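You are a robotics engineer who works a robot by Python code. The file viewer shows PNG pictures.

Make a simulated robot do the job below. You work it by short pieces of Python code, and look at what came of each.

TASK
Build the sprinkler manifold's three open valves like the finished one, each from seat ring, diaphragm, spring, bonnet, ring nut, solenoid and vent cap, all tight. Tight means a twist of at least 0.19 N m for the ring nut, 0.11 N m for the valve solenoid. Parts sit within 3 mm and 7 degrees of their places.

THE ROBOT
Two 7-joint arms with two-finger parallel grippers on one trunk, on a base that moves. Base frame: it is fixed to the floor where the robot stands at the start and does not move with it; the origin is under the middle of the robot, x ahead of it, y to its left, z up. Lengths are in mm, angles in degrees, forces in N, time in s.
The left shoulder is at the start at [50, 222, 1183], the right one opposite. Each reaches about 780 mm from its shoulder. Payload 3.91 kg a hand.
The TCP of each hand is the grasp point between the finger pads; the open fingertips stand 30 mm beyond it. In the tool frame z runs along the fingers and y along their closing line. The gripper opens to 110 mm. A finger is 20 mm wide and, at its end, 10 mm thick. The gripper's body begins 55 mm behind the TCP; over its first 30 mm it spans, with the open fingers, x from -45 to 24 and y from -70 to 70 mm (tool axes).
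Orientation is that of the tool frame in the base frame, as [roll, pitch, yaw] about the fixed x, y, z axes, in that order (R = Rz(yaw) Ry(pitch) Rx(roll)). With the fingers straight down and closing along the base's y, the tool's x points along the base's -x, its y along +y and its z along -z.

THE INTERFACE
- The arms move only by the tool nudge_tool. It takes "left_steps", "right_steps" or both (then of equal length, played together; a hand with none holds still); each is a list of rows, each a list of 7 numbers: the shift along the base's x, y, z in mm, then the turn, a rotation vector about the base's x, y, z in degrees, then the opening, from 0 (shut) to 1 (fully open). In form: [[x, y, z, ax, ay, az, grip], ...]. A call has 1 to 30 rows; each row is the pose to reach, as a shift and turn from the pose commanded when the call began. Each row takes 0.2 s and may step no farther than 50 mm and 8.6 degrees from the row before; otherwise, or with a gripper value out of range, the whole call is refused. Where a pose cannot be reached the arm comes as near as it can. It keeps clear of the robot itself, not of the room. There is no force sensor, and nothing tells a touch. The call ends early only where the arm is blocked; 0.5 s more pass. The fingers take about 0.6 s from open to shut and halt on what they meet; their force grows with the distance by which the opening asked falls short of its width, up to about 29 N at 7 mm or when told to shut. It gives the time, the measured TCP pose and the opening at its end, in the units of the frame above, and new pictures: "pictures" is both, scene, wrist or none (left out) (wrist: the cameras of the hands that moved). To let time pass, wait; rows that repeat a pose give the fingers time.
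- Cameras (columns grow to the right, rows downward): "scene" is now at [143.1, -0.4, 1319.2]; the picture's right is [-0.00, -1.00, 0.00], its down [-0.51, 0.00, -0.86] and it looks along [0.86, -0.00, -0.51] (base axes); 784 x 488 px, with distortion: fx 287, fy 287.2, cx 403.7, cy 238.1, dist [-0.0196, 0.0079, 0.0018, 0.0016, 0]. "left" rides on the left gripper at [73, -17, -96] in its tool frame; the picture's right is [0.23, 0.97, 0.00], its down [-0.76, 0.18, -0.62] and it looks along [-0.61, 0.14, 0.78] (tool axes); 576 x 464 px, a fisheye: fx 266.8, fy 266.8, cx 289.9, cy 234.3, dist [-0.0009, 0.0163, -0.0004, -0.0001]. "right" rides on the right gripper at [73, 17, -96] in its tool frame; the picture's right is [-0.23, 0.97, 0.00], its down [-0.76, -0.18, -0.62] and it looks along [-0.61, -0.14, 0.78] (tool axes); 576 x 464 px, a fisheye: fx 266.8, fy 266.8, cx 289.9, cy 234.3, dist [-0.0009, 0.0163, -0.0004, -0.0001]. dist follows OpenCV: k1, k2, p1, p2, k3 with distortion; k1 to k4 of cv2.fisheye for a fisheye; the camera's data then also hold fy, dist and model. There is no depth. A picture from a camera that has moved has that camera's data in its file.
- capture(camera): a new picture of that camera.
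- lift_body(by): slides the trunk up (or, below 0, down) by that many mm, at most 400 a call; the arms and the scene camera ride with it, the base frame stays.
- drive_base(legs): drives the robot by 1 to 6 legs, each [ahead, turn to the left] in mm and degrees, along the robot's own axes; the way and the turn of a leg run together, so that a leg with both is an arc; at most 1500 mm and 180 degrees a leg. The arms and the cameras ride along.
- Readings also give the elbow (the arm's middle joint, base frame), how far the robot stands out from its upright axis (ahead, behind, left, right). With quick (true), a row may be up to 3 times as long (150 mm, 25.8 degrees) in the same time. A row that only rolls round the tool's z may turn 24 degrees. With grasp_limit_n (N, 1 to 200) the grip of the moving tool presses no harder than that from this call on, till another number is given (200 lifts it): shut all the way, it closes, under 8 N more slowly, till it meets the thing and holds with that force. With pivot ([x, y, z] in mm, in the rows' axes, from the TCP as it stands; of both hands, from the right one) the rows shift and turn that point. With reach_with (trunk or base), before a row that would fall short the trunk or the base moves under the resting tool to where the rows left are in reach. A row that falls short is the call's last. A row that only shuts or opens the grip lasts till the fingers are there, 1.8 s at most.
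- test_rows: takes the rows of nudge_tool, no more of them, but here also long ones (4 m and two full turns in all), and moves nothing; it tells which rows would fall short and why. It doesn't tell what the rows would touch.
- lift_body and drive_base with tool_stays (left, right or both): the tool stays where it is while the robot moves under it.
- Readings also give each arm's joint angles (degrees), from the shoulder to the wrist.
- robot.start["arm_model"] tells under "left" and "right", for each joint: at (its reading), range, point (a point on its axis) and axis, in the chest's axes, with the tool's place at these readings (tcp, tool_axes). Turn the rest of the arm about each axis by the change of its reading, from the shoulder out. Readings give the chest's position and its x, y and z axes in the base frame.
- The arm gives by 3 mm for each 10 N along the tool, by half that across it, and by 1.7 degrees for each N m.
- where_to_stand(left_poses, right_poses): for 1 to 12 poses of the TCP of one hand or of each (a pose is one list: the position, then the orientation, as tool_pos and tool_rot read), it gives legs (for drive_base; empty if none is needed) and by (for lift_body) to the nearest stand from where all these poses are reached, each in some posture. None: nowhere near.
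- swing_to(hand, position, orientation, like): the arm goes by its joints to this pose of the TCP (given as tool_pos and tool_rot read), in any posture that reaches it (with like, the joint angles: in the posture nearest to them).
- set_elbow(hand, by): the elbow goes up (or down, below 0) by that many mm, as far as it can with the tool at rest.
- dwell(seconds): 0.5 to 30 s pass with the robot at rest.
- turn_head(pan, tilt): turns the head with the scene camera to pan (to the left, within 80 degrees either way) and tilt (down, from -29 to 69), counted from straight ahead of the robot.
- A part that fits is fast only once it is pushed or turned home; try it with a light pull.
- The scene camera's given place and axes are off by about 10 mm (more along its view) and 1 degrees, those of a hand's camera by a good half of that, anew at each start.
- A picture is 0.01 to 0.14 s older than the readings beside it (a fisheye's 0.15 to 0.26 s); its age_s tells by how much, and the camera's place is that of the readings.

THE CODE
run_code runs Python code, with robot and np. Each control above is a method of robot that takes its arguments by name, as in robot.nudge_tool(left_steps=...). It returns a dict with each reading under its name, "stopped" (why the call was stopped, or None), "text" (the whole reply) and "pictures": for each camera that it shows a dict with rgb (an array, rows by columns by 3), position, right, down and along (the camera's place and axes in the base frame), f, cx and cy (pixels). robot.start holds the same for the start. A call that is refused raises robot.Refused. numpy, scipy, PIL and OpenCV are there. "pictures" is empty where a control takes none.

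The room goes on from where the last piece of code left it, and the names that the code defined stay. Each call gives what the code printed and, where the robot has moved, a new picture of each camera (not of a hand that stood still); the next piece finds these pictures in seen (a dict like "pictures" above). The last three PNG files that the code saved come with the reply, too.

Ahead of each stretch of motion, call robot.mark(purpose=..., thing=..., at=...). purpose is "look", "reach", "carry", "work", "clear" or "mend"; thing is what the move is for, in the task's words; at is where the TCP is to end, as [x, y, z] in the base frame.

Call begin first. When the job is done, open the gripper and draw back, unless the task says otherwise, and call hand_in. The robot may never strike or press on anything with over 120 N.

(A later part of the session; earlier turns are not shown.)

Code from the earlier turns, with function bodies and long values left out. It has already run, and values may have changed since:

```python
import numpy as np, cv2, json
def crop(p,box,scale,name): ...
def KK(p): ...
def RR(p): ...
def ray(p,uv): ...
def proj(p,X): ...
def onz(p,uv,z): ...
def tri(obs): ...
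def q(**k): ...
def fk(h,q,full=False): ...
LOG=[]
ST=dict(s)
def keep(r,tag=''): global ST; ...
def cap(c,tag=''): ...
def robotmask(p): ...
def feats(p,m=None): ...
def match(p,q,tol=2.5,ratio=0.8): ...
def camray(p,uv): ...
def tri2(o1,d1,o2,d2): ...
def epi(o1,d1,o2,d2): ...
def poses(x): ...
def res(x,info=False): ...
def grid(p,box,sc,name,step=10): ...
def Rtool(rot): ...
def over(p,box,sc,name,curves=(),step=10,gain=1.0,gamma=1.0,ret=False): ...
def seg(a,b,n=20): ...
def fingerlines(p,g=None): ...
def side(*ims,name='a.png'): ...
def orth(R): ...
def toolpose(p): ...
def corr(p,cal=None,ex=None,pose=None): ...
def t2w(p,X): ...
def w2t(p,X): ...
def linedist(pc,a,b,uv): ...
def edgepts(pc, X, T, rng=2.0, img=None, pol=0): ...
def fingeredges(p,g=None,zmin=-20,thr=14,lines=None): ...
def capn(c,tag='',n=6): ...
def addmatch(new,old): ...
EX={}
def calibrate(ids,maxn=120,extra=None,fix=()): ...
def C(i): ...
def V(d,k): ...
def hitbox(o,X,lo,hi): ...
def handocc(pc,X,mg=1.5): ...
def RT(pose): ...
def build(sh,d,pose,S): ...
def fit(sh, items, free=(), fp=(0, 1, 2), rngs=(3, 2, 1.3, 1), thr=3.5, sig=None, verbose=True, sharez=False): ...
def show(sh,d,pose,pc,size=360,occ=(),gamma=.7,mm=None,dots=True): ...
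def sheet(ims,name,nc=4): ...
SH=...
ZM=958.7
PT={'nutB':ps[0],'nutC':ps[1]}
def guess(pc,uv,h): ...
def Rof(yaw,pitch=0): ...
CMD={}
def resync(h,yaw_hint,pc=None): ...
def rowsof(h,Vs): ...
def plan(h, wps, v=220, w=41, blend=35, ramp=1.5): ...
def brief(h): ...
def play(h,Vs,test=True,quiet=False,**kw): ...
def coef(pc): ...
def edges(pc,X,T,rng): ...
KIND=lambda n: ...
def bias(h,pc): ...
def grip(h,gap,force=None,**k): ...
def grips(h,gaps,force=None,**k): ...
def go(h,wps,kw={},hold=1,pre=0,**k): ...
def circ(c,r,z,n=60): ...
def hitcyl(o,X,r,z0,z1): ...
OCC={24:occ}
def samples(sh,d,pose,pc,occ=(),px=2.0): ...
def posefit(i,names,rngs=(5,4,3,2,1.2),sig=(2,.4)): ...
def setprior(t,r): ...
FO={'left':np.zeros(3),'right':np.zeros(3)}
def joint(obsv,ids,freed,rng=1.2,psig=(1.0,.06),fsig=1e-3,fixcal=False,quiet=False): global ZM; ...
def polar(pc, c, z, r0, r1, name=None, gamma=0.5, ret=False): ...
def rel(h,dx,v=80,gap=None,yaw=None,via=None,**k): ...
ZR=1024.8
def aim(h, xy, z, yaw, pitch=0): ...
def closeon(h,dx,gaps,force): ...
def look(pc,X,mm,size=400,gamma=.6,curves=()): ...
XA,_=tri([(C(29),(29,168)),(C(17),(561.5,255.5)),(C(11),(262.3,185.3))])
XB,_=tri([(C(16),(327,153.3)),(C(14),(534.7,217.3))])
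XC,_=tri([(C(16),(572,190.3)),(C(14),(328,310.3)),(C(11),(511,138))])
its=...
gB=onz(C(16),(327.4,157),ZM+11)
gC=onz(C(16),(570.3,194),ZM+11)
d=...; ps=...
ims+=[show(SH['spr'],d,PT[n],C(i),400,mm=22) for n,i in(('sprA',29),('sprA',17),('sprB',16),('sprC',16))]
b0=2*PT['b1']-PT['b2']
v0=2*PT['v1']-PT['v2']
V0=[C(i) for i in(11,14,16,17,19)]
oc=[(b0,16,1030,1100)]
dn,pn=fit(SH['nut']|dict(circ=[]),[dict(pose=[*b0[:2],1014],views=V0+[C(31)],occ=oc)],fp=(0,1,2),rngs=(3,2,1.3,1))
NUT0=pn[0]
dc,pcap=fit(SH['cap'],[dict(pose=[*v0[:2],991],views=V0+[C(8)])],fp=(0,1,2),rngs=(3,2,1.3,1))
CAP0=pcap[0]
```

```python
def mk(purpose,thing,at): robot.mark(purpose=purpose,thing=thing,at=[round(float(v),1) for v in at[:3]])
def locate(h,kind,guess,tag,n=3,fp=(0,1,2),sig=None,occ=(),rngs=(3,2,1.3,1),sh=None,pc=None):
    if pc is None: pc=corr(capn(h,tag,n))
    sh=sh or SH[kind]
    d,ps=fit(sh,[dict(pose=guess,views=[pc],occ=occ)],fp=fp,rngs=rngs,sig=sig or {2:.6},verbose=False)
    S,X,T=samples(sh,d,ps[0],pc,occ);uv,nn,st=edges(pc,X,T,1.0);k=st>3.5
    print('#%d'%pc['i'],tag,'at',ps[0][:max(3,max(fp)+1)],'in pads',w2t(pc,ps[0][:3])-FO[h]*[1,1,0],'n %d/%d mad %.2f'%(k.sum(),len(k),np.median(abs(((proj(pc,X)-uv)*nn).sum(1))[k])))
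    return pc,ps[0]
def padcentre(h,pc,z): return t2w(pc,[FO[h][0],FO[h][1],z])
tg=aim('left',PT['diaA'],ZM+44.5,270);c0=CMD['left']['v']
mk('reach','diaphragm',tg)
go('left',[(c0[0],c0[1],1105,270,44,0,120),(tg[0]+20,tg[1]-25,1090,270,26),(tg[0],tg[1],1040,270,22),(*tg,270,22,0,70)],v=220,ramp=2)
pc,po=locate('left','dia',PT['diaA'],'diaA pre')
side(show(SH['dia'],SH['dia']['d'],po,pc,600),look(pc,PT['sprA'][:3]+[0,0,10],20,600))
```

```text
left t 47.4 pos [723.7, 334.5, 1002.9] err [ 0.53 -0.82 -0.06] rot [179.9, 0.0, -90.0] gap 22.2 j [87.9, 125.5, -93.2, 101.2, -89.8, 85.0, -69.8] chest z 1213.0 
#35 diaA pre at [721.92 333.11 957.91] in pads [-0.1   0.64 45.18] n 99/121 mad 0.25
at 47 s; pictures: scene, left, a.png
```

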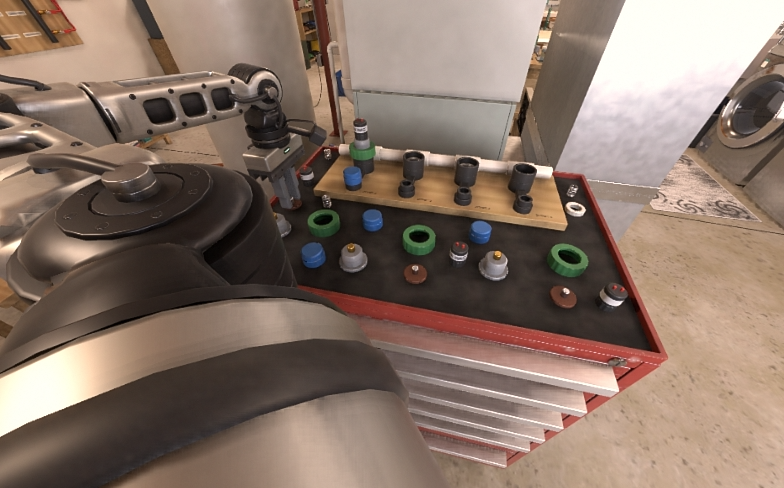

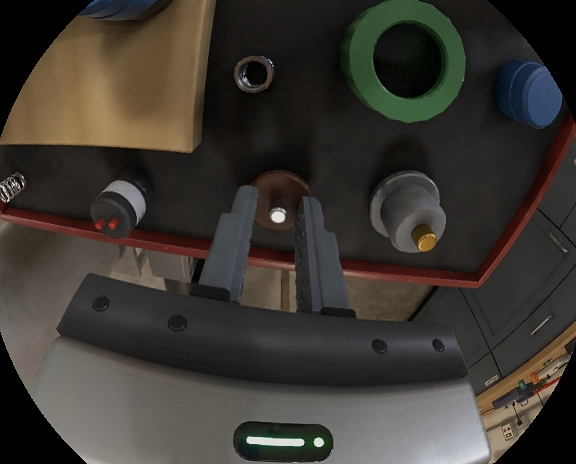

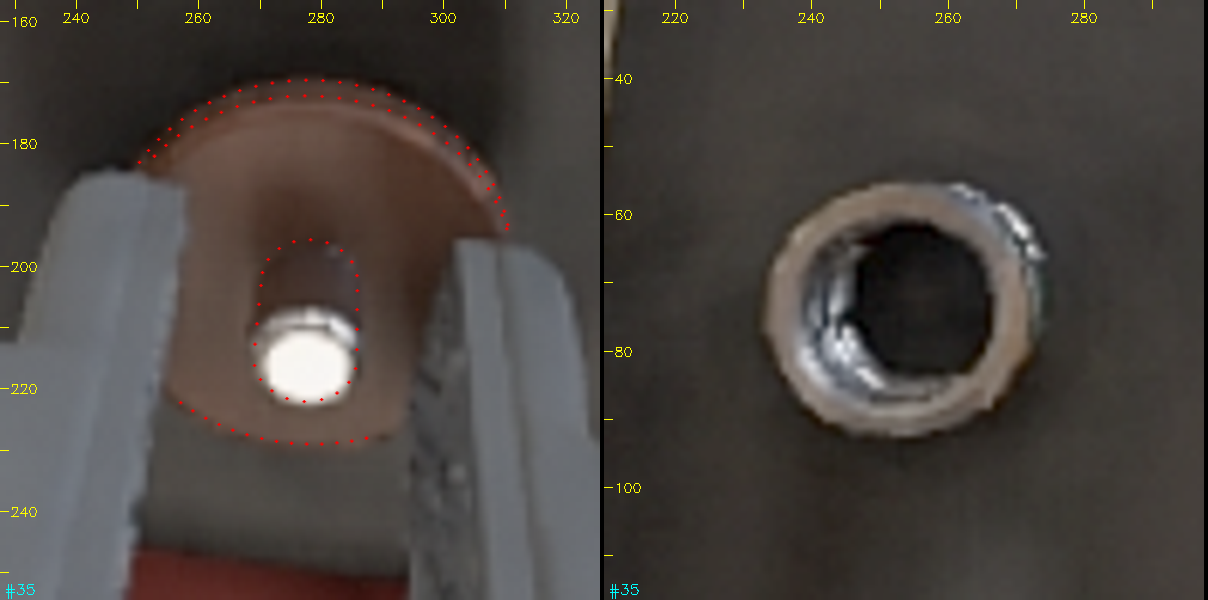

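```python
L35=pc
def tw(h,v): return CMD[h]['R']@np.array(v,float)
closeon('left',tw('left',[-.1,.64,1.0]),[18,14.5,11,6.3,6.3,6.3],5)
pc,po=locate('left','dia',po,'diaA held',2)
assert 7<ST['left_finger_gap']<10
held=w2t(pc,po[:3]);g=6.3;c0=CMD['left']['v'];tg=PT['b1'][:3]-Rof(270)@held;tg[2]=ZR+4-8.3+held[2];print(tg)
mk('carry','diaphragm',tg-[0,0,18])
go('left',[(c0[0],c0[1],1085,270,g,0,110),(tg[0]-35,tg[1]+35,1115,270,g),(tg[0],tg[1],1100,270,g,0,120),(*tg,270,g,0,60)],v=200,ramp=2)
pc,po=locate('left','dia',t2w(corr(cap('left')),held),'dia over b1',4,rngs=(1.5,1,1))
OCC[pc['i']]=[(po,19.3,po[2]+7.8,po[2]+12.3)]
_,pb=locate('left','body',PT['b1'],'b1',pc=pc,sig={2:.4},rngs=(3,2,1.3,1));print('offset',pb[:3]-po[:3])
o_=OCC.pop(pc['i']);im=show(SH['dia'],SH['dia']['d'],po,pc,500);OCC[pc['i']]=o_
side(im,show(SH['body'],SH['body']['d'],pb,pc,500,gamma=.55,mm=34),cv2.resize(polar(pc,pb,pb[2],[19.3,23.5],30),(500,500)))
```

```text
left t 49.2 pos [720.9, 336.0, 1002.5] err [-1.63  0.58  0.54] rot [-179.9, 0.1, -90.2] gap 8.7 j [87.8, 125.7, -93.2, 101.6, -89.8, 84.8, -69.7] chest z 1213.0 
#36 diaA held at [720.72 334.   957.4 ] in pads [-0.38  0.22 45.25] n 98/104 mad 0.37
[ 883.26  113.72 1065.75]
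left t 52.8 pos [883.2, 113.3, 1064.8] err [-0.06 -0.42 -0.95] rot [-179.9, 0.1, -90.2] gap 8.7 j [79.0, 76.3, -67.3, 69.5, -96.8, 100.2, -53.4] chest z 1216.6 
#38 dia over b1 at [ 882.29  111.33 1021.03] in pads [ 0.18  0.08 44.27] n 84/106 mad 0.25
#38 b1 at [ 882.12  112.56 1023.86] in pads [-1.06  0.26 41.44] n 144/158 mad 0.25
offset [-0.18  1.23  2.83]
at 53 s; pictures: scene, left, a.png
```

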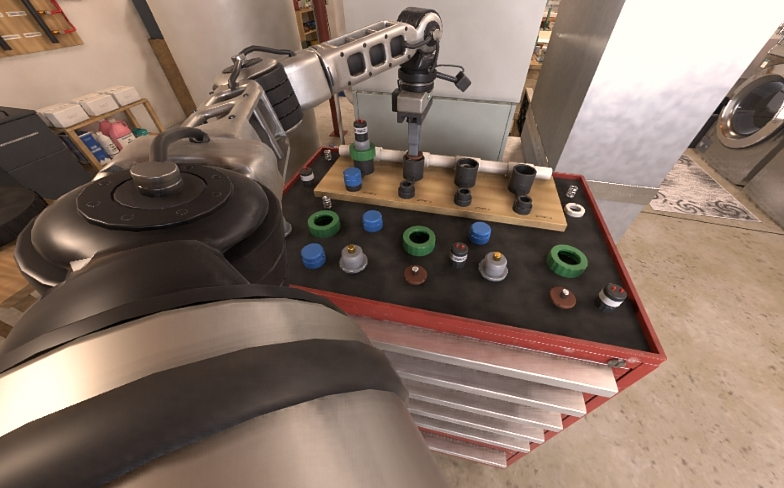

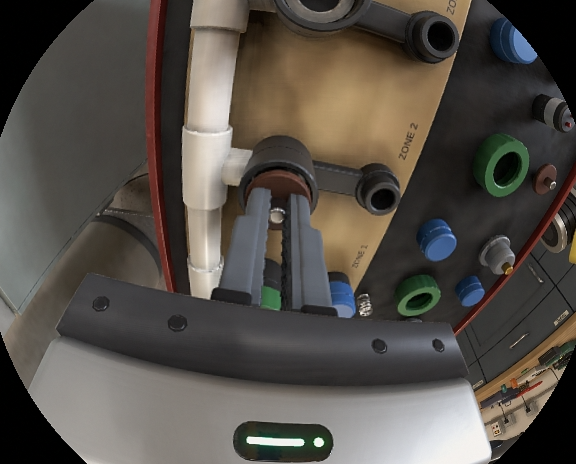

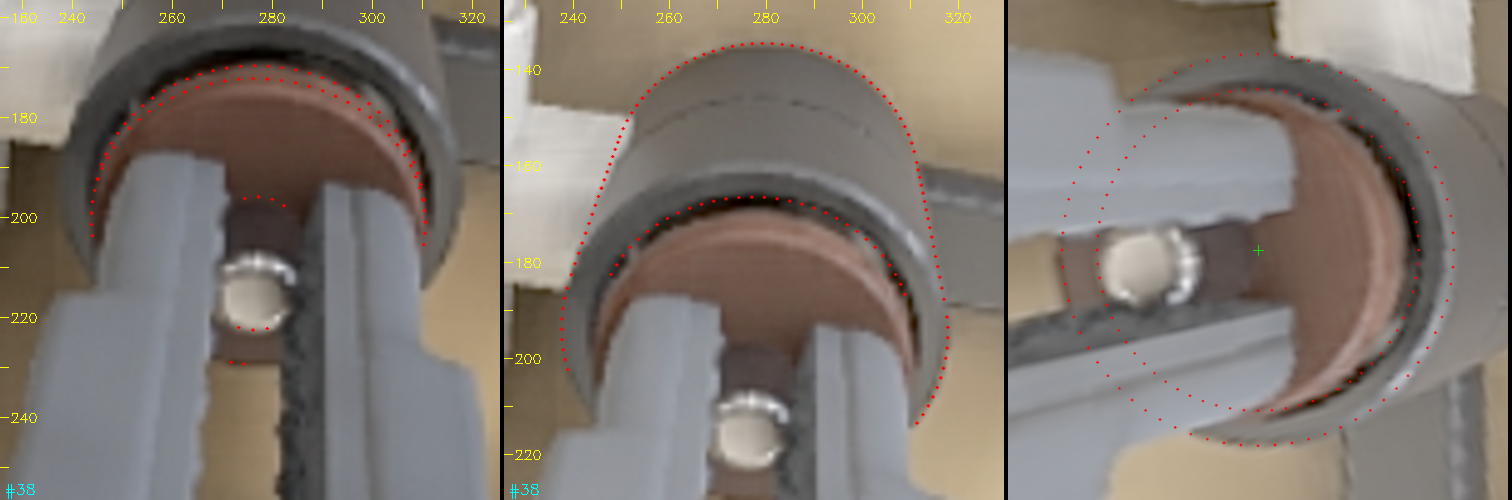

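```python
dx=np.array([-.1,.9,-17.3]);c0=CMD['left']['v'].copy()
Vs=[c0+np.r_[dx[:2]*min(1,a),z,0,0,0] for a,z in((.7,-.7),(1,-2),(1,-4.5),(1,-8),(1,-12),(1,-15.5),(1,-17.3),(1,-17.3))]
play('left',Vs)
pc,po=locate('left','dia',t2w(corr(cap('left')),held),'dia in b1',3,rngs=(1.5,1,1))
_,pb=locate('left','body',PT['b1'],'b1',pc=pc,sig={2:.6},rngs=(3,2,1.3,1));print('offset',pb[:3]-po[:3])
over(pc,(225,135,335,250),7,'a.png',gamma=.5)
```

```text
left t 54.5 pos [882.4, 114.1, 1050.5] err [-0.76 -0.52  2.05] rot [-179.9, 0.0, -90.2] gap 8.7 j [76.8, 76.8, -67.9, 69.9, -96.1, 97.6, -53.4] chest z 1216.6 
#40 dia in b1 at [ 882.2   111.76 1006.36] in pads [ 0.48 -0.13 44.16] n 60/107 mad 0.37
#40 b1 at [ 881.63  112.46 1024.21] in pads [-0.22  0.41 26.31] n 164/183 mad 0.25
offset [-0.57  0.7  17.85]
at 55 s; pictures: scene, left, a.png
```

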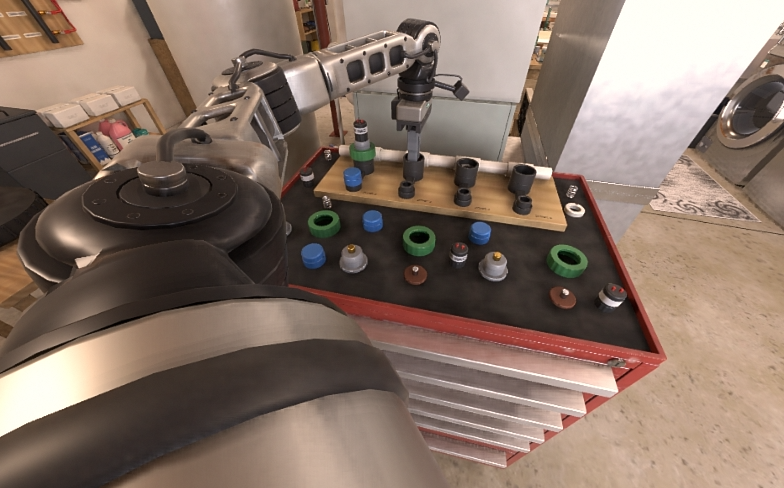

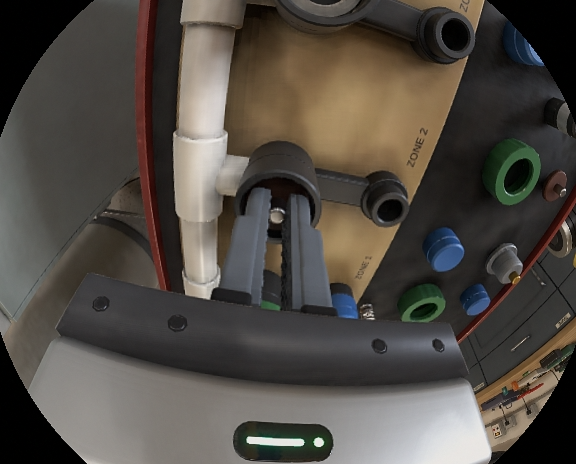

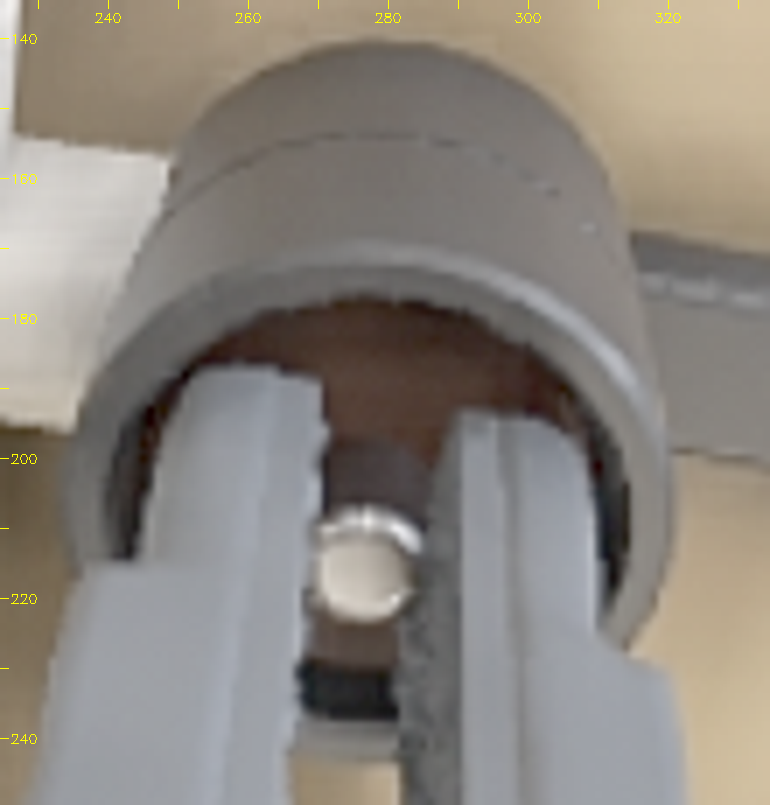

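```python
mk('clear','diaphragm',CMD['left']['v']+[0,0,30,0,0,0])
c0=CMD['left']['v'].copy()
Vs=[c0+np.r_[0,0,z,0,5.2,0] for z in(.7,1.5,3,8,16,24,28,28)]
play('left',Vs,grasp_limit_n=200)
pc=corr(capn('left','dia b1 done',5))
_,pb=locate('left','body',PT['b1'],'b1',pc=pc,sig={2:.6},rngs=(3,2,1.3,1))
side(over(pc,(225,125,335,240),7,None,gamma=.5,ret=True),over(pc,(225,125,335,240),7,None,[np.vstack([circ(pb,4.3,pb[2]+z,16) for z in(0,)]),circ(pb,4.3,pb[2]+6,16)],gamma=.5,ret=True))
```

```text
left t 56.3 pos [881.8, 114.3, 1076.5] err [-1.36 -0.32  0.05] rot [-179.9, 0.0, -90.2] gap 11.9 j [80.0, 76.2, -66.3, 69.3, -97.4, 102.1, -53.7] chest z 1216.5 
#41 b1 at [ 881.3   112.71 1024.87] in pads [ 0.07  0.3  51.87] n 155/175 mad 0.25
at 56 s; pictures: scene, left, a.png
```

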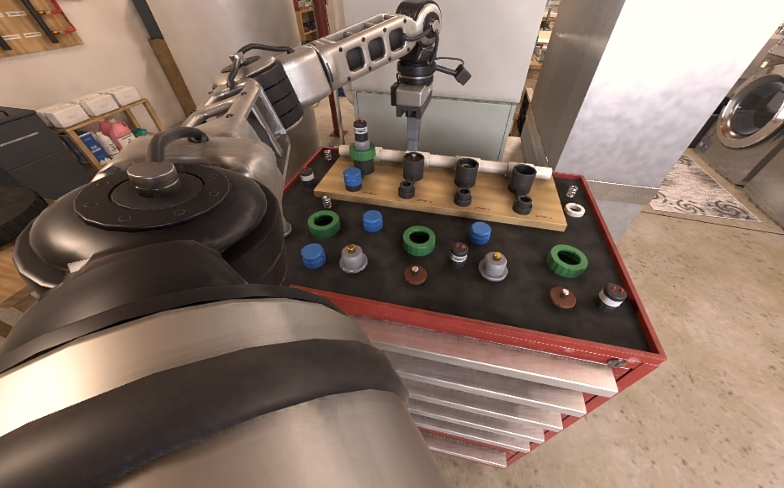

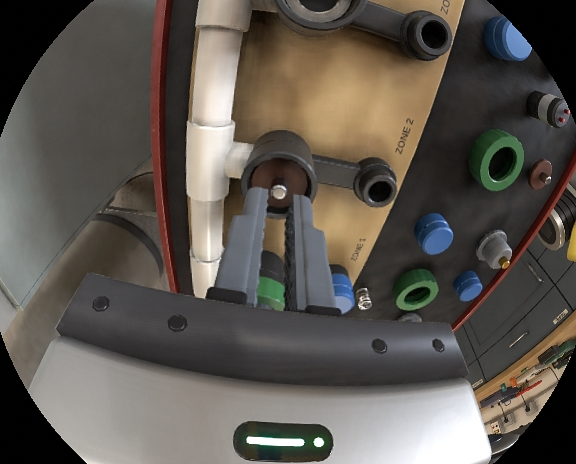

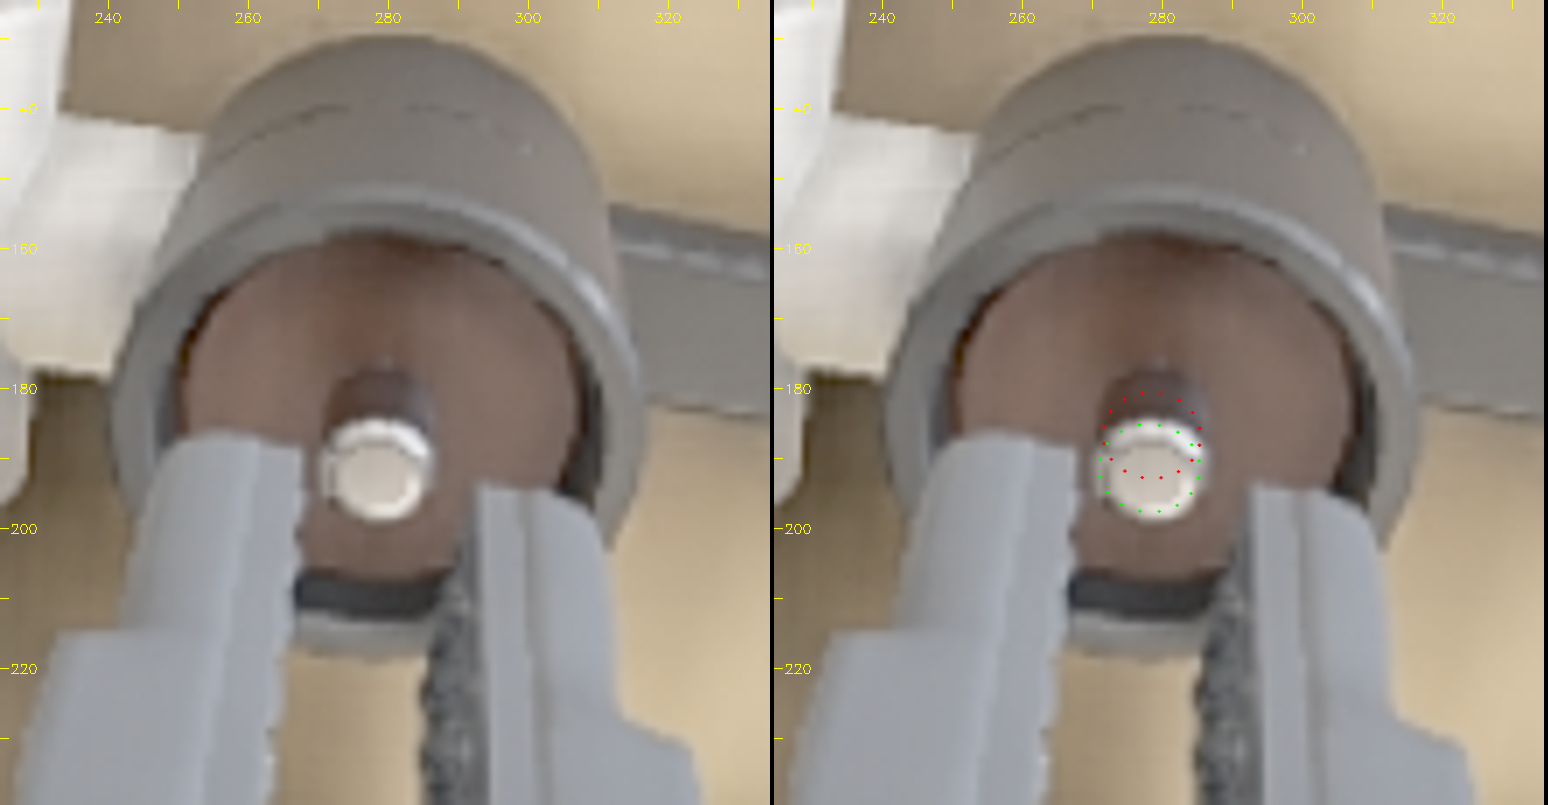

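```python
L41=pc;pb41=pb
def lookb(pc,X,mm,size=500,lo=0,hi=90,curves=()):
    q=dict(pc);src=LOG[pc['i']].get('flt',pc['rgb']).astype(float);q['rgb']=(255*np.clip((src-lo)/(hi-lo),0,1)**.8).astype(np.uint8)
    return look(q,X,mm,size,1,curves)
dA,dB,dC=PT['diaA'],PT['diaB'],PT['diaC']
ims=[lookb(C(29),dA[:3]+[0,0,6],26),lookb(corr(LOG[30]),dA[:3]+[0,0,6],26),lookb(C(19),dB[:3]+[0,0,6],26),lookb(L41,dB[:3]+[0,0,6],26),lookb(C(17),dA[:3]+[0,0,6],26),lookb(C(19),dA[:3]+[0,0,6],26)]
sheet(ims,'a.png',3)
SEAM=dict(cyl=[('R',0,30,'b')],d=dict(R=23.5))
for pcx,pbx in((L41,pb41),):
    for z in(-24,-22): dd,pp=fit(SEAM,[dict(pose=pbx+[0,0,z,0,0],views=[pcx])],fp=(2,),rngs=(1.5,1),thr=1.5);print(pp[0][2]-pbx[2])
side(look(L41,pb41[:3]+[0,0,-20],35,700,.5,[circ(pb41,23.5,pb41[2]-22)]),look(C(22),PT['b3'][:3]+[0,0,-22],36,700,.6,[circ(PT['b3'],23.5,PT['b3'][2]-22),circ(PT['b3'],23.5,PT['b3'][2])]),name='b.png')
```

```text
{} [ 881.3   112.71 1000.34] n 31 mad 0.36
-24.532103161195664
{} [ 881.3   112.71 1000.52] n 32 mad 0.36
-24.350778579178836
at 56 s; pictures: a.png, b.png
```

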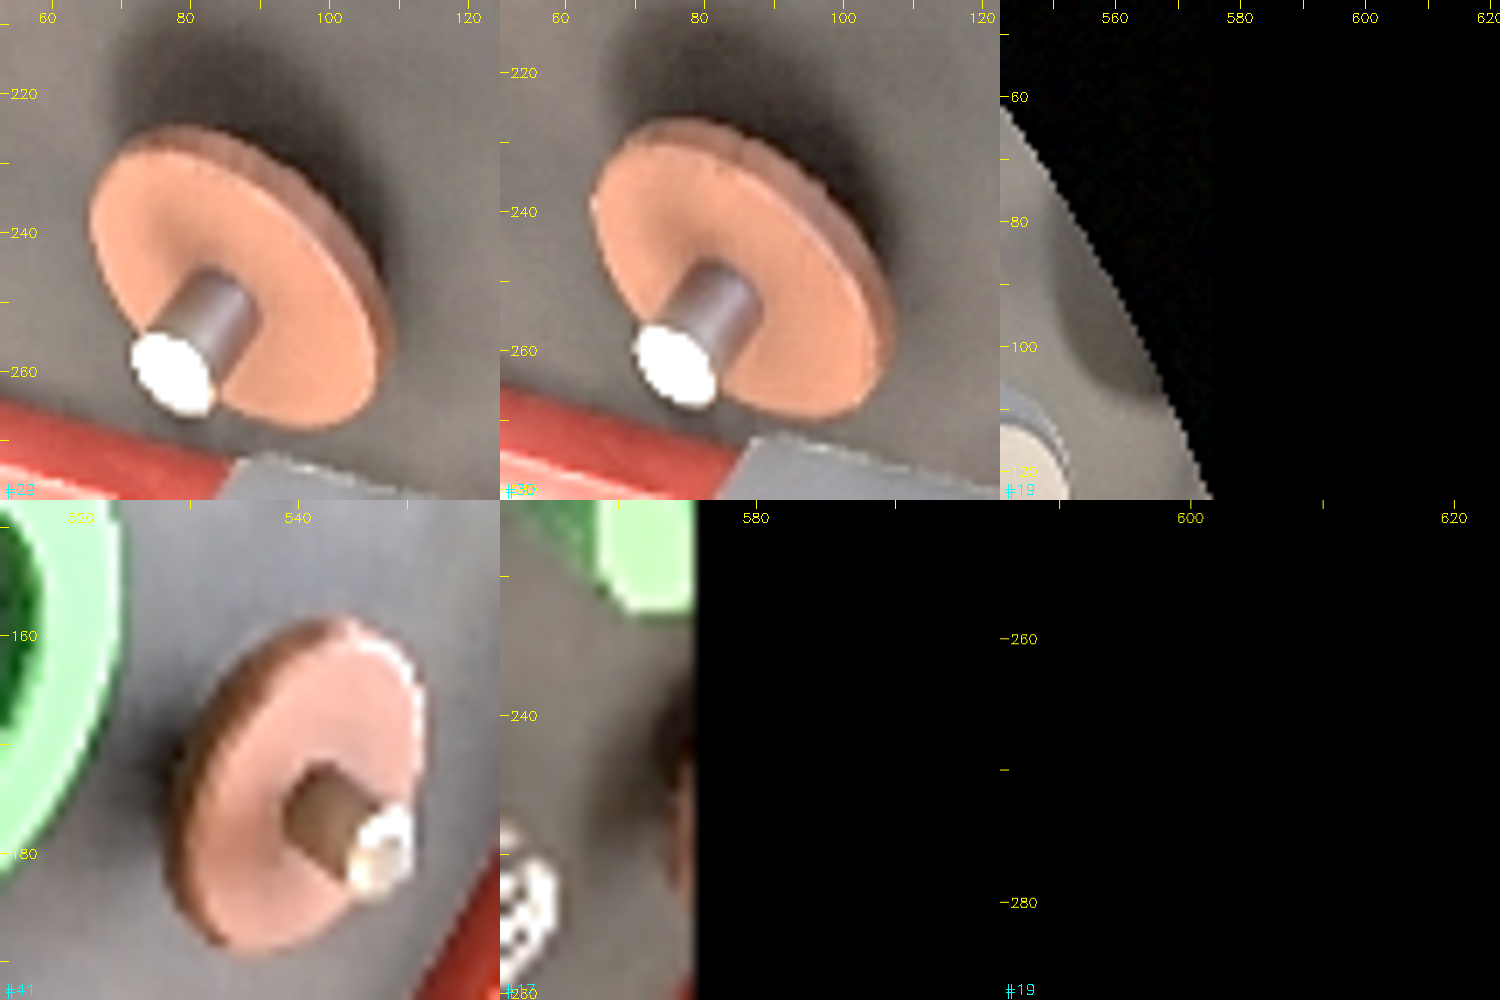

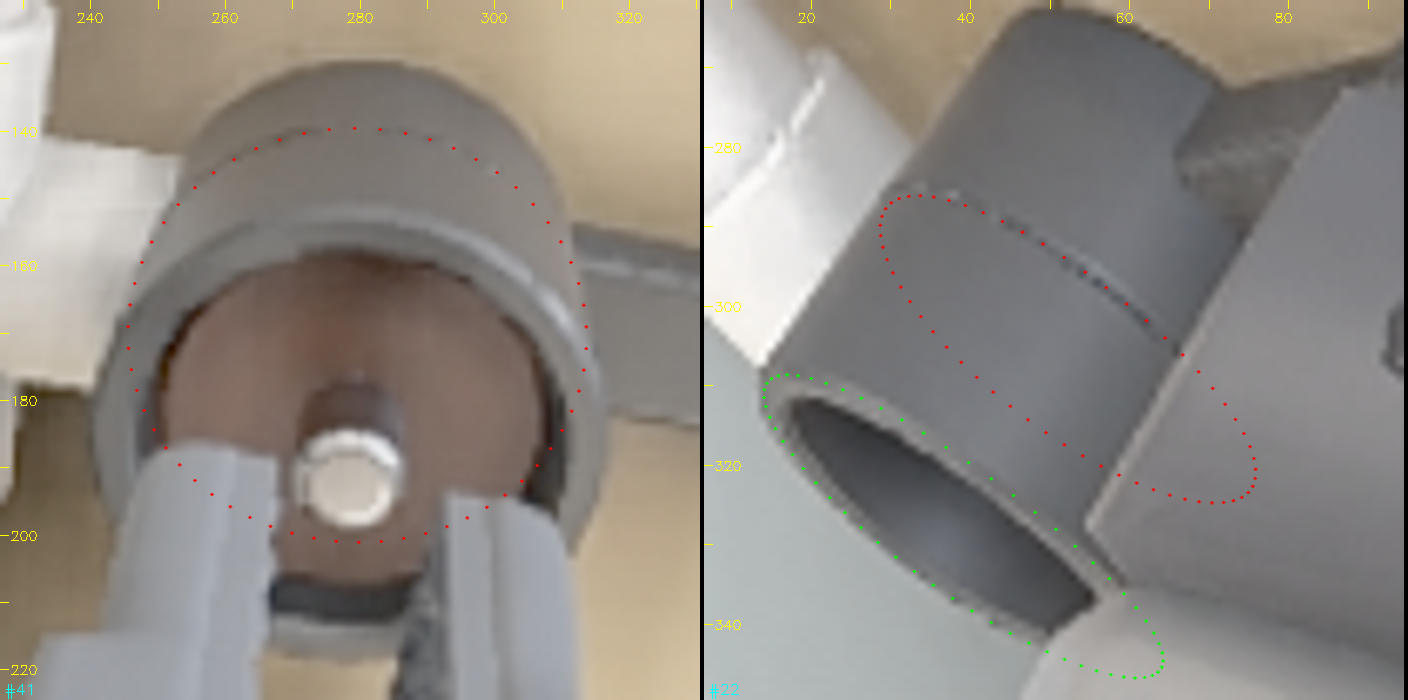

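```python
SH['bon']=dict(cyl=[('R','zb','h','tbs'),('r2','h','h2','ts'),('r3','h2','H','fsb')],d=dict(R=23.3,zb=3,h=7,r2=15.3,h2=32,r3=5,H=42))
L35=corr(LOG[35]);EX[35]=posefit(35,['nutA','capA','diaA','sprA'],rngs=(2,1.2),sig=(1,.06));L35=C(35)
print(tri([(C(19),(457.5,63)),(C(17),(392,57)),(C(11),(450.7,216.3)),(C(14),(345.7,209.3))]))
d,ps=fit(SH['bon'],[dict(pose=[651.5,-74.5,ZM],views=[C(i) for i in(17,19,22,11,14,24)]),dict(pose=[648.5,322,ZM],views=[C(i) for i in(35,29,11,14)]),dict(pose=[608.5,154.5,ZM],views=[C(i) for i in(8,11,14,24,26,31)])],fp=(0,1),free=['R','zb','h','r2','h2','r3','H'],rngs=(3,2,1.5,1.3,1))
SH['bon']['d']=d;PT.update(zip(['bonC','bonB','bonA'],ps))
def arc(pc,c,r,z,n=9):
    az=np.arctan2(pc['position'][1]-c[1],pc['position'][0]-c[0]);a=az+np.linspace(-1.2,1.2,n);return np.c_[c[0]+r*np.cos(a),c[1]+r*np.sin(a),np.full(n,z)]
ims=[show(SH['bon'],d,PT[n],C(i),500,gamma=1) for n,i in(('bonC',19),('bonC',22),('bonB',35))]
ims+=[look(C(22),PT['bonC'][:3]+[0,0,20],28,500,1.3,[arc(C(22),PT['bonC'],d['r2'],ZM+z) for z in(16,20,24)])]
ims+=[look(C(i),[*NUT0[:2],1045],26,500,1.3,[arc(C(i),NUT0,d['r2'],z) for z in(1038,1042,1046,1054)]) for i in(19,17)]
sheet(ims,'a.png',3)
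```

```text
35 [ 0.36  0.65 -0.41  0.05 -0.03  0.04] {'nutA': 0.32, 'capA': 0.36, 'diaA': 0.5, 'sprA': 0.3}
(array([ 649.31,  -74.78, 1000.74]), [array([-1.3, -1. ]), array([-0.1, -0.9]), array([-0.3,  0.1]), array([0.3, 0.3])])
{'R': 23.43, 'zb': 5.6, 'h': 9.59, 'r2': 14.85, 'h2': 33.83, 'r3': 5.87, 'H': 42.92} [649.68 -74.99 958.46] [646.66 320.11 958.46] [607.47 153.48 958.46] n 1778 mad 0.17
at 56 s; pictures: a.png
```

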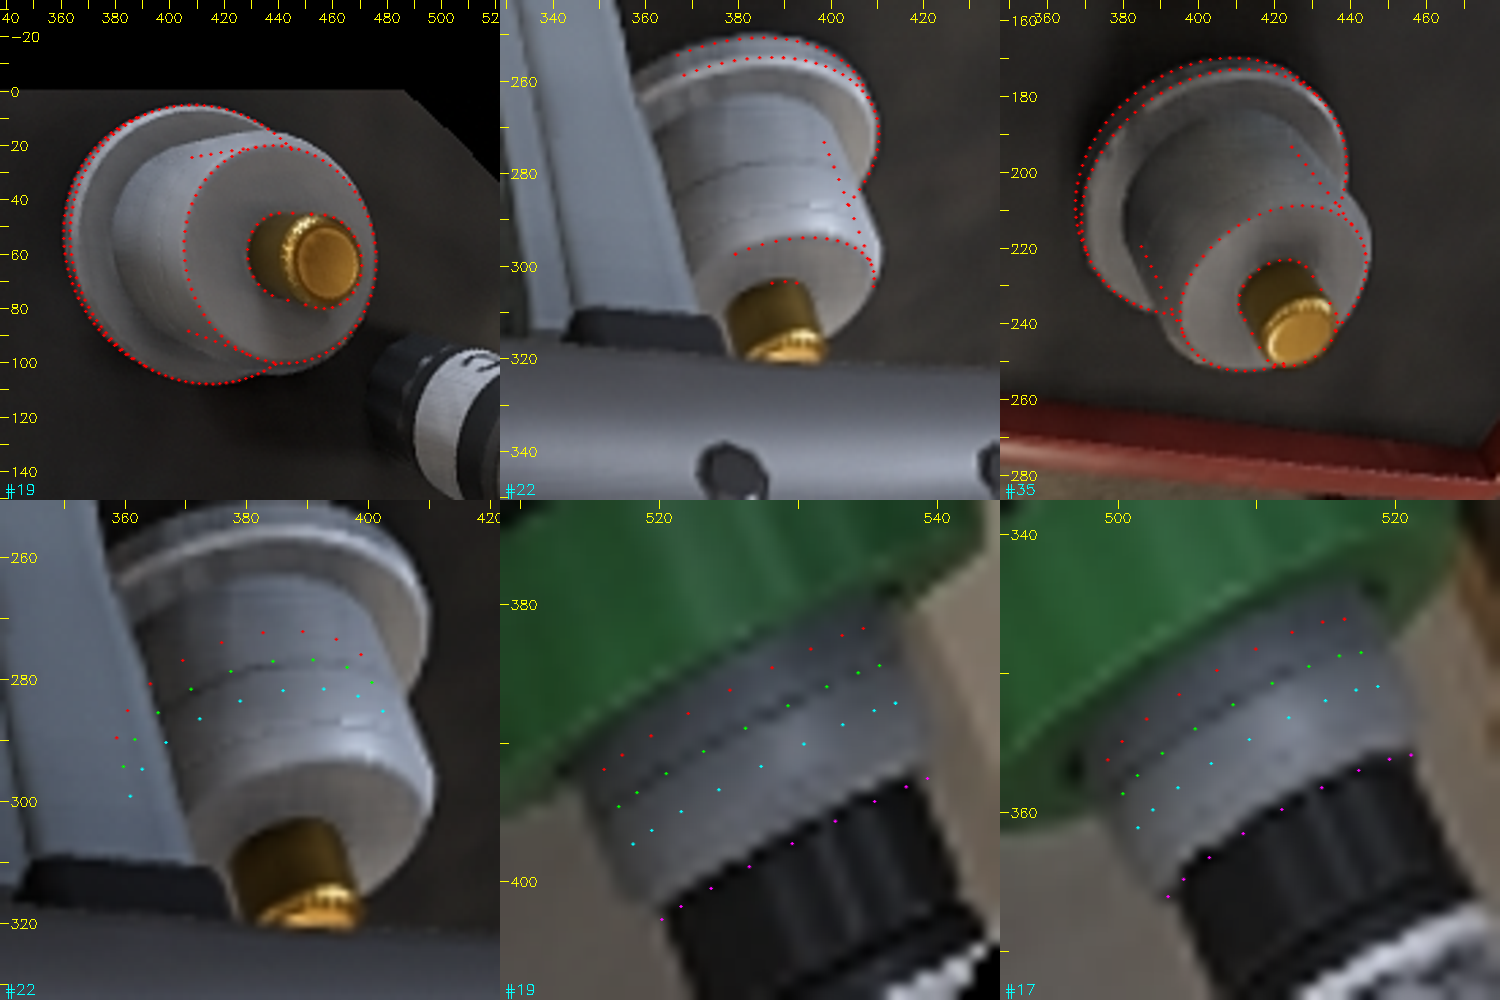

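```python
SH['bon']=dict(cyl=[('R','zb','h','tbs'),('r1','h','h1','sb'),('r2','h1','h2','t'),('r3','h2','H','fsb')],d=dict(R=23.4,zb=5.6,h=9.6,r1=16.4,h1=31,r2=14.85,h2=33.8,r3=5.9,H=42.9))
def pick_dia(h,name,yaw,wps):
    tg=aim(h,PT[name],ZM+44,yaw);mk('reach','diaphragm',tg)
    go(h,wps+[(tg[0],tg[1],1040,yaw,21),(*tg,yaw,21,0,70)],v=220,ramp=2)
    pc,po=locate(h,'dia',PT[name],name+' pre');e=w2t(pc,po[:3])-FO[h]*[1,1,0]
    assert np.abs(e[:2]).max()<3.5
    closeon(h,tw(h,[e[0],e[1],np.clip(e[2]-44.2,-1,1.5)]),[17.5,14,10.5,6.3,6.3],5)
    pc,po=locate(h,'dia',po,name+' held',2)
    assert 7<ST[h+'_finger_gap']<10
    return w2t(pc,po[:3])
def dia_over(h,b,yaw,held,via):
    g=6.3;c0=CMD[h]['v'];tg=PT[b][:3]-Rof(yaw)@held;tg[2]=ZR+4-8.3+held[2]
    mk('carry','diaphragm',tg-[0,0,15])
    go(h,[(c0[0],c0[1],1085,c0[3],g,0,110),(tg[0]+via[0],tg[1]+via[1],1115,yaw,g),(tg[0],tg[1],1100,yaw,g,0,120),(*tg,yaw,g,0,60)],v=200,ramp=2)
    pc=corr(capn(h,'dia over',4))
    pc,po=locate(h,'dia',t2w(pc,held),'dia over '+b,pc=pc,rngs=(1.5,1,1),sig={2:.3})
    im=show(SH['dia'],SH['dia']['d'],po,pc,500)
    OCC[pc['i']]=[(po,19.3,po[2]+7.8,po[2]+12.3)]
    _,pb=locate(h,'body',PT[b],b,pc=pc,sig={2:.4},rngs=(3,2,1.3,1));print('offset',pb[:3]-po[:3])
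    side(im,show(SH['body'],SH['body']['d'],pb,pc,500,gamma=.55,mm=34),cv2.resize(polar(pc,pb,pb[2],[19.3,23.5],30),(500,500)))
    return pc,po,pb
c0=CMD['left']['v'];t_=PT['diaC']
held=pick_dia('left','diaC',270,[(c0[0],c0[1],1105,270,12,0,140),(t_[0]+25,t_[1]+25,1090,270,21)])
pc,po,pb=dia_over('left','b2',270,held,(-40,-25))
```

```text
left t 59.6 pos [618.0, -177.4, 1003.0] err [ 0.25 -0.46  0.54] rot [179.9, 0.1, -90.1] gap 20.8 j [80.8, 44.0, -80.9, 105.7, -95.5, 94.4, 15.5] chest z 1207.5 
#42 diaC pre at [ 616.41 -178.63  957.68] in pads [-0.47  0.56 45.6 ] n 101/118 mad 0.37
left t 61.1 pos [616.9, -177.4, 1003.2] err [-0.29 -0.93  2.13] rot [-179.8, 0.0, -89.9] gap 9.3 j [80.8, 44.1, -80.9, 106.2, -95.8, 94.3, 15.8] chest z 1207.4 
#43 diaC held at [ 615.86 -179.03  958.31] in pads [-0.23  0.43 45.08] n 98/105 mad 0.31
left t 64.8 pos [887.4, -5.0, 1065.4] err [-0.41 -1.02 -0.18] rot [-179.8, 0.0, -89.9] gap 9.3 j [87.2, 59.2, -74.4, 60.8, -97.9, 100.7, -44.8] chest z 1207.4 
#44 dia over b2 at [ 886.67   -6.97 1020.22] in pads [ 0.33  0.15 44.87] n 87/108 mad 0.25
#44 b2 at [ 885.96   -6.31 1023.12] in pads [-0.33  0.85 41.98] n 141/163 mad 0.13
offset [-0.71  0.66  2.9 ]
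at 65 s; pictures: scene, left, a.png
```

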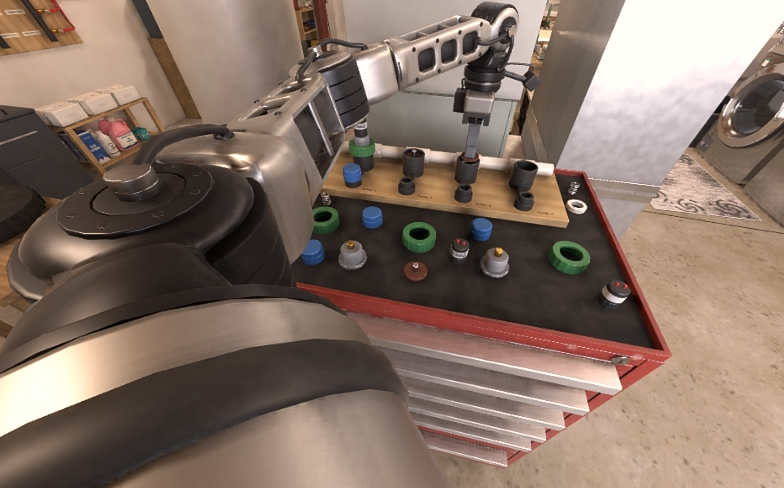

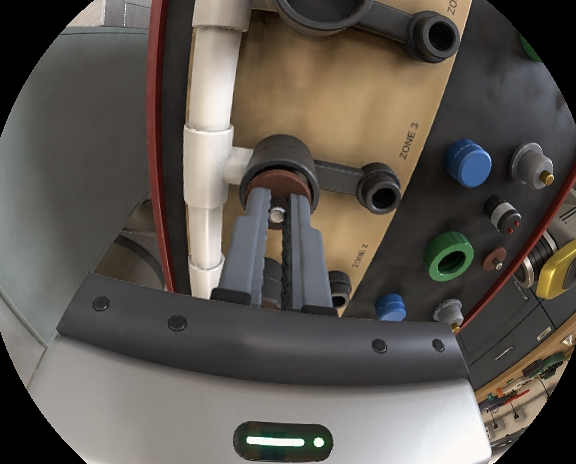

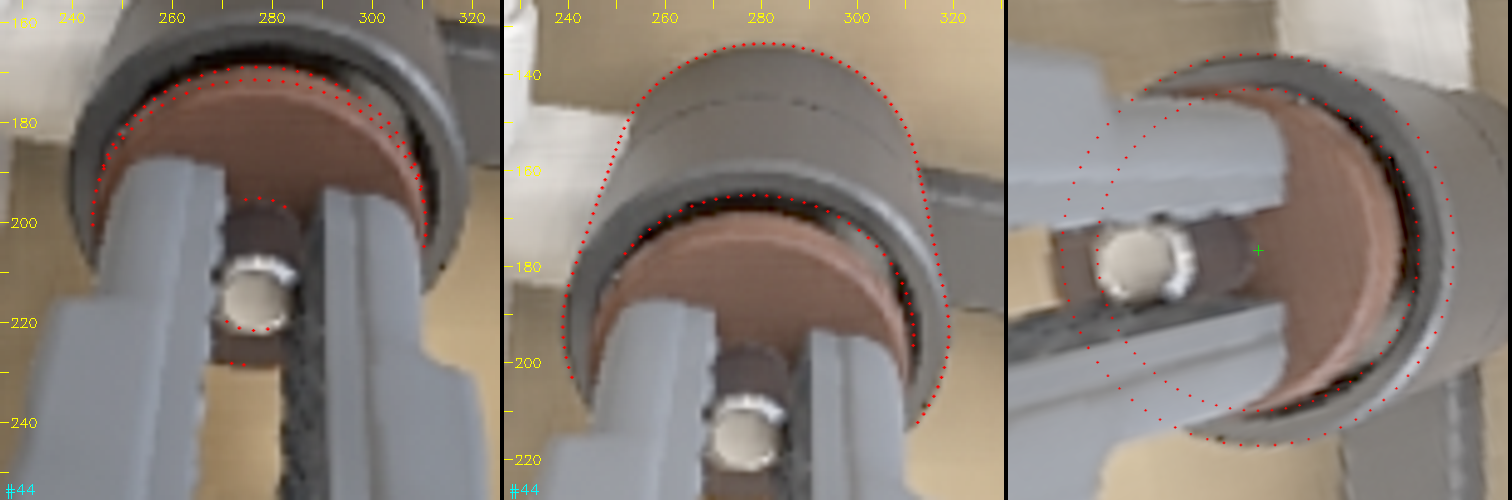

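```python
def dia_in(h,b,po,pb):
    off=pb[:3]-po[:3];dz=-(17.8-off[2])-.5;c0=CMD[h]['v'].copy()
    play(h,[c0+np.r_[off[:2]*a,z,0,0,0] for a,z in((.7,-.7),(1,-2),(1,-4.5),(1,-8),(1,dz+3),(1,dz),(1,dz))])
    pc,pb=locate(h,'body',pb,b+' in',2,sig={2:.6});zz=w2t(pc,pb[:3])[2]
    assert zz<29,zz
    c0=CMD[h]['v'].copy();mk('clear','diaphragm',c0[:3]+[0,0,28])
    play(h,[c0+np.r_[0,0,z,0,5.5,0] for z in(0,.5,3,8,16,24,28,28)],grasp_limit_n=200)
    pc,pb=locate(h,'body',pb,b+' dia done',4,sig={2:.6})
    over(pc,(225,125,335,240),7,'a.png',[circ(pb,4.3,pb[2]+6.8,16)],gamma=.5)
    return pc,pb
pc,pb=dia_in('left','b2',po,pb)
```

```text
left t 66.4 pos [887.7, -2.4, 1050.8] err [0.6  0.93 0.62] rot [-179.8, 0.0, -89.9] gap 9.3 j [85.3, 59.8, -74.5, 61.6, -97.7, 98.8, -44.6] chest z 1207.4 
#45 b2 in at [ 886.23   -5.01 1023.37] in pads [ 0.15  0.82 27.37] n 161/185 mad 0.25
left t 68.4 pos [886.4, -3.7, 1078.9] err [-0.7  -0.37  0.72] rot [-179.8, -0.1, -89.9] gap 11.6 j [88.3, 59.3, -74.4, 60.7, -97.8, 101.7, -44.9] chest z 1211.0 
#46 b2 dia done at [ 885.91   -5.08 1024.54] in pads [-0.5   0.33 54.52] n 155/170 mad 0.25
at 68 s; pictures: scene, left, a.png
```

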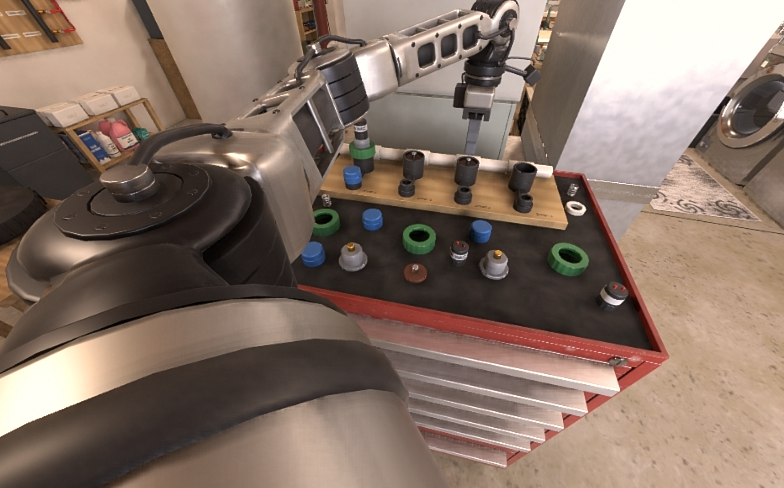

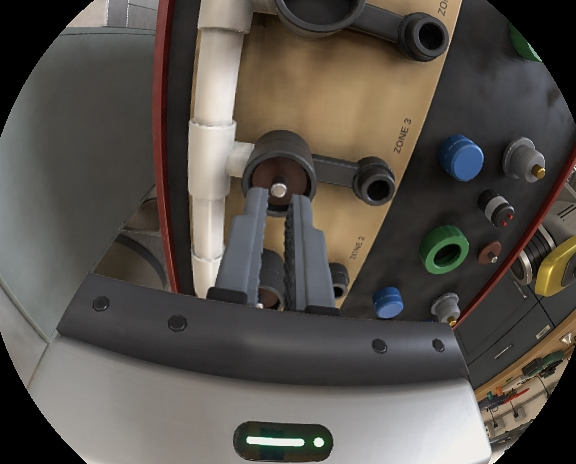

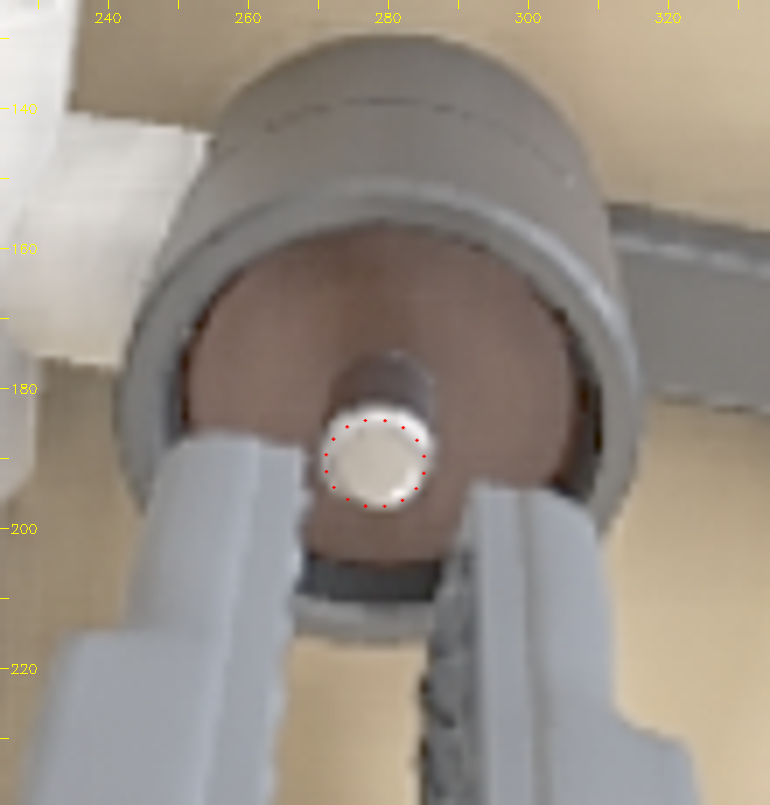

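```python
SH['spr']=dict(cyl=[('R',0,'h','fbs')],circ=[('ri','h')],d=dict(R=8.1,ri=5.7,h=21.4))
d,ps=fit(SH['spr'],[dict(pose=PT['sprA'],views=[C(i) for i in(35,29,17)])],fp=(0,1),free=['R','ri','h'],rngs=(1.5,1.3,1));SH['spr']['d']=d;PT['sprA']=ps[0]
d_,ps=fit(SH['spr'],[dict(pose=PT['sprB'],views=[C(i) for i in(35,14,16)])],fp=(0,1),rngs=(2,1.3,1));PT['sprB']=ps[0]
over(L35,(0,90,330,260),4.5,'a.png',[circ(PT['sprB'],8,ZM,12),circ(PT['sprB'],8,ZM+21.4,12)],gamma=.6)
side(over(C(14),(505,150,560,240),9,None,gamma=.6,ret=True),over(C(16),(290,135,350,195),13,None,gamma=.6,ret=True),name='b.png')
print(onz(L35,(199,143),976),onz(L35,(213,20),976))
```

```text
{'R': 8.08, 'ri': 6.06, 'h': 21.25} [746.37 267.25 958.46] n 194 mad 0.19
{} [937.35 354.84 958.46] n 83 mad 0.28
[767.18 303.95 976.  ] [768.01 245.76 976.  ]
at 68 s; pictures: a.png, b.png
```

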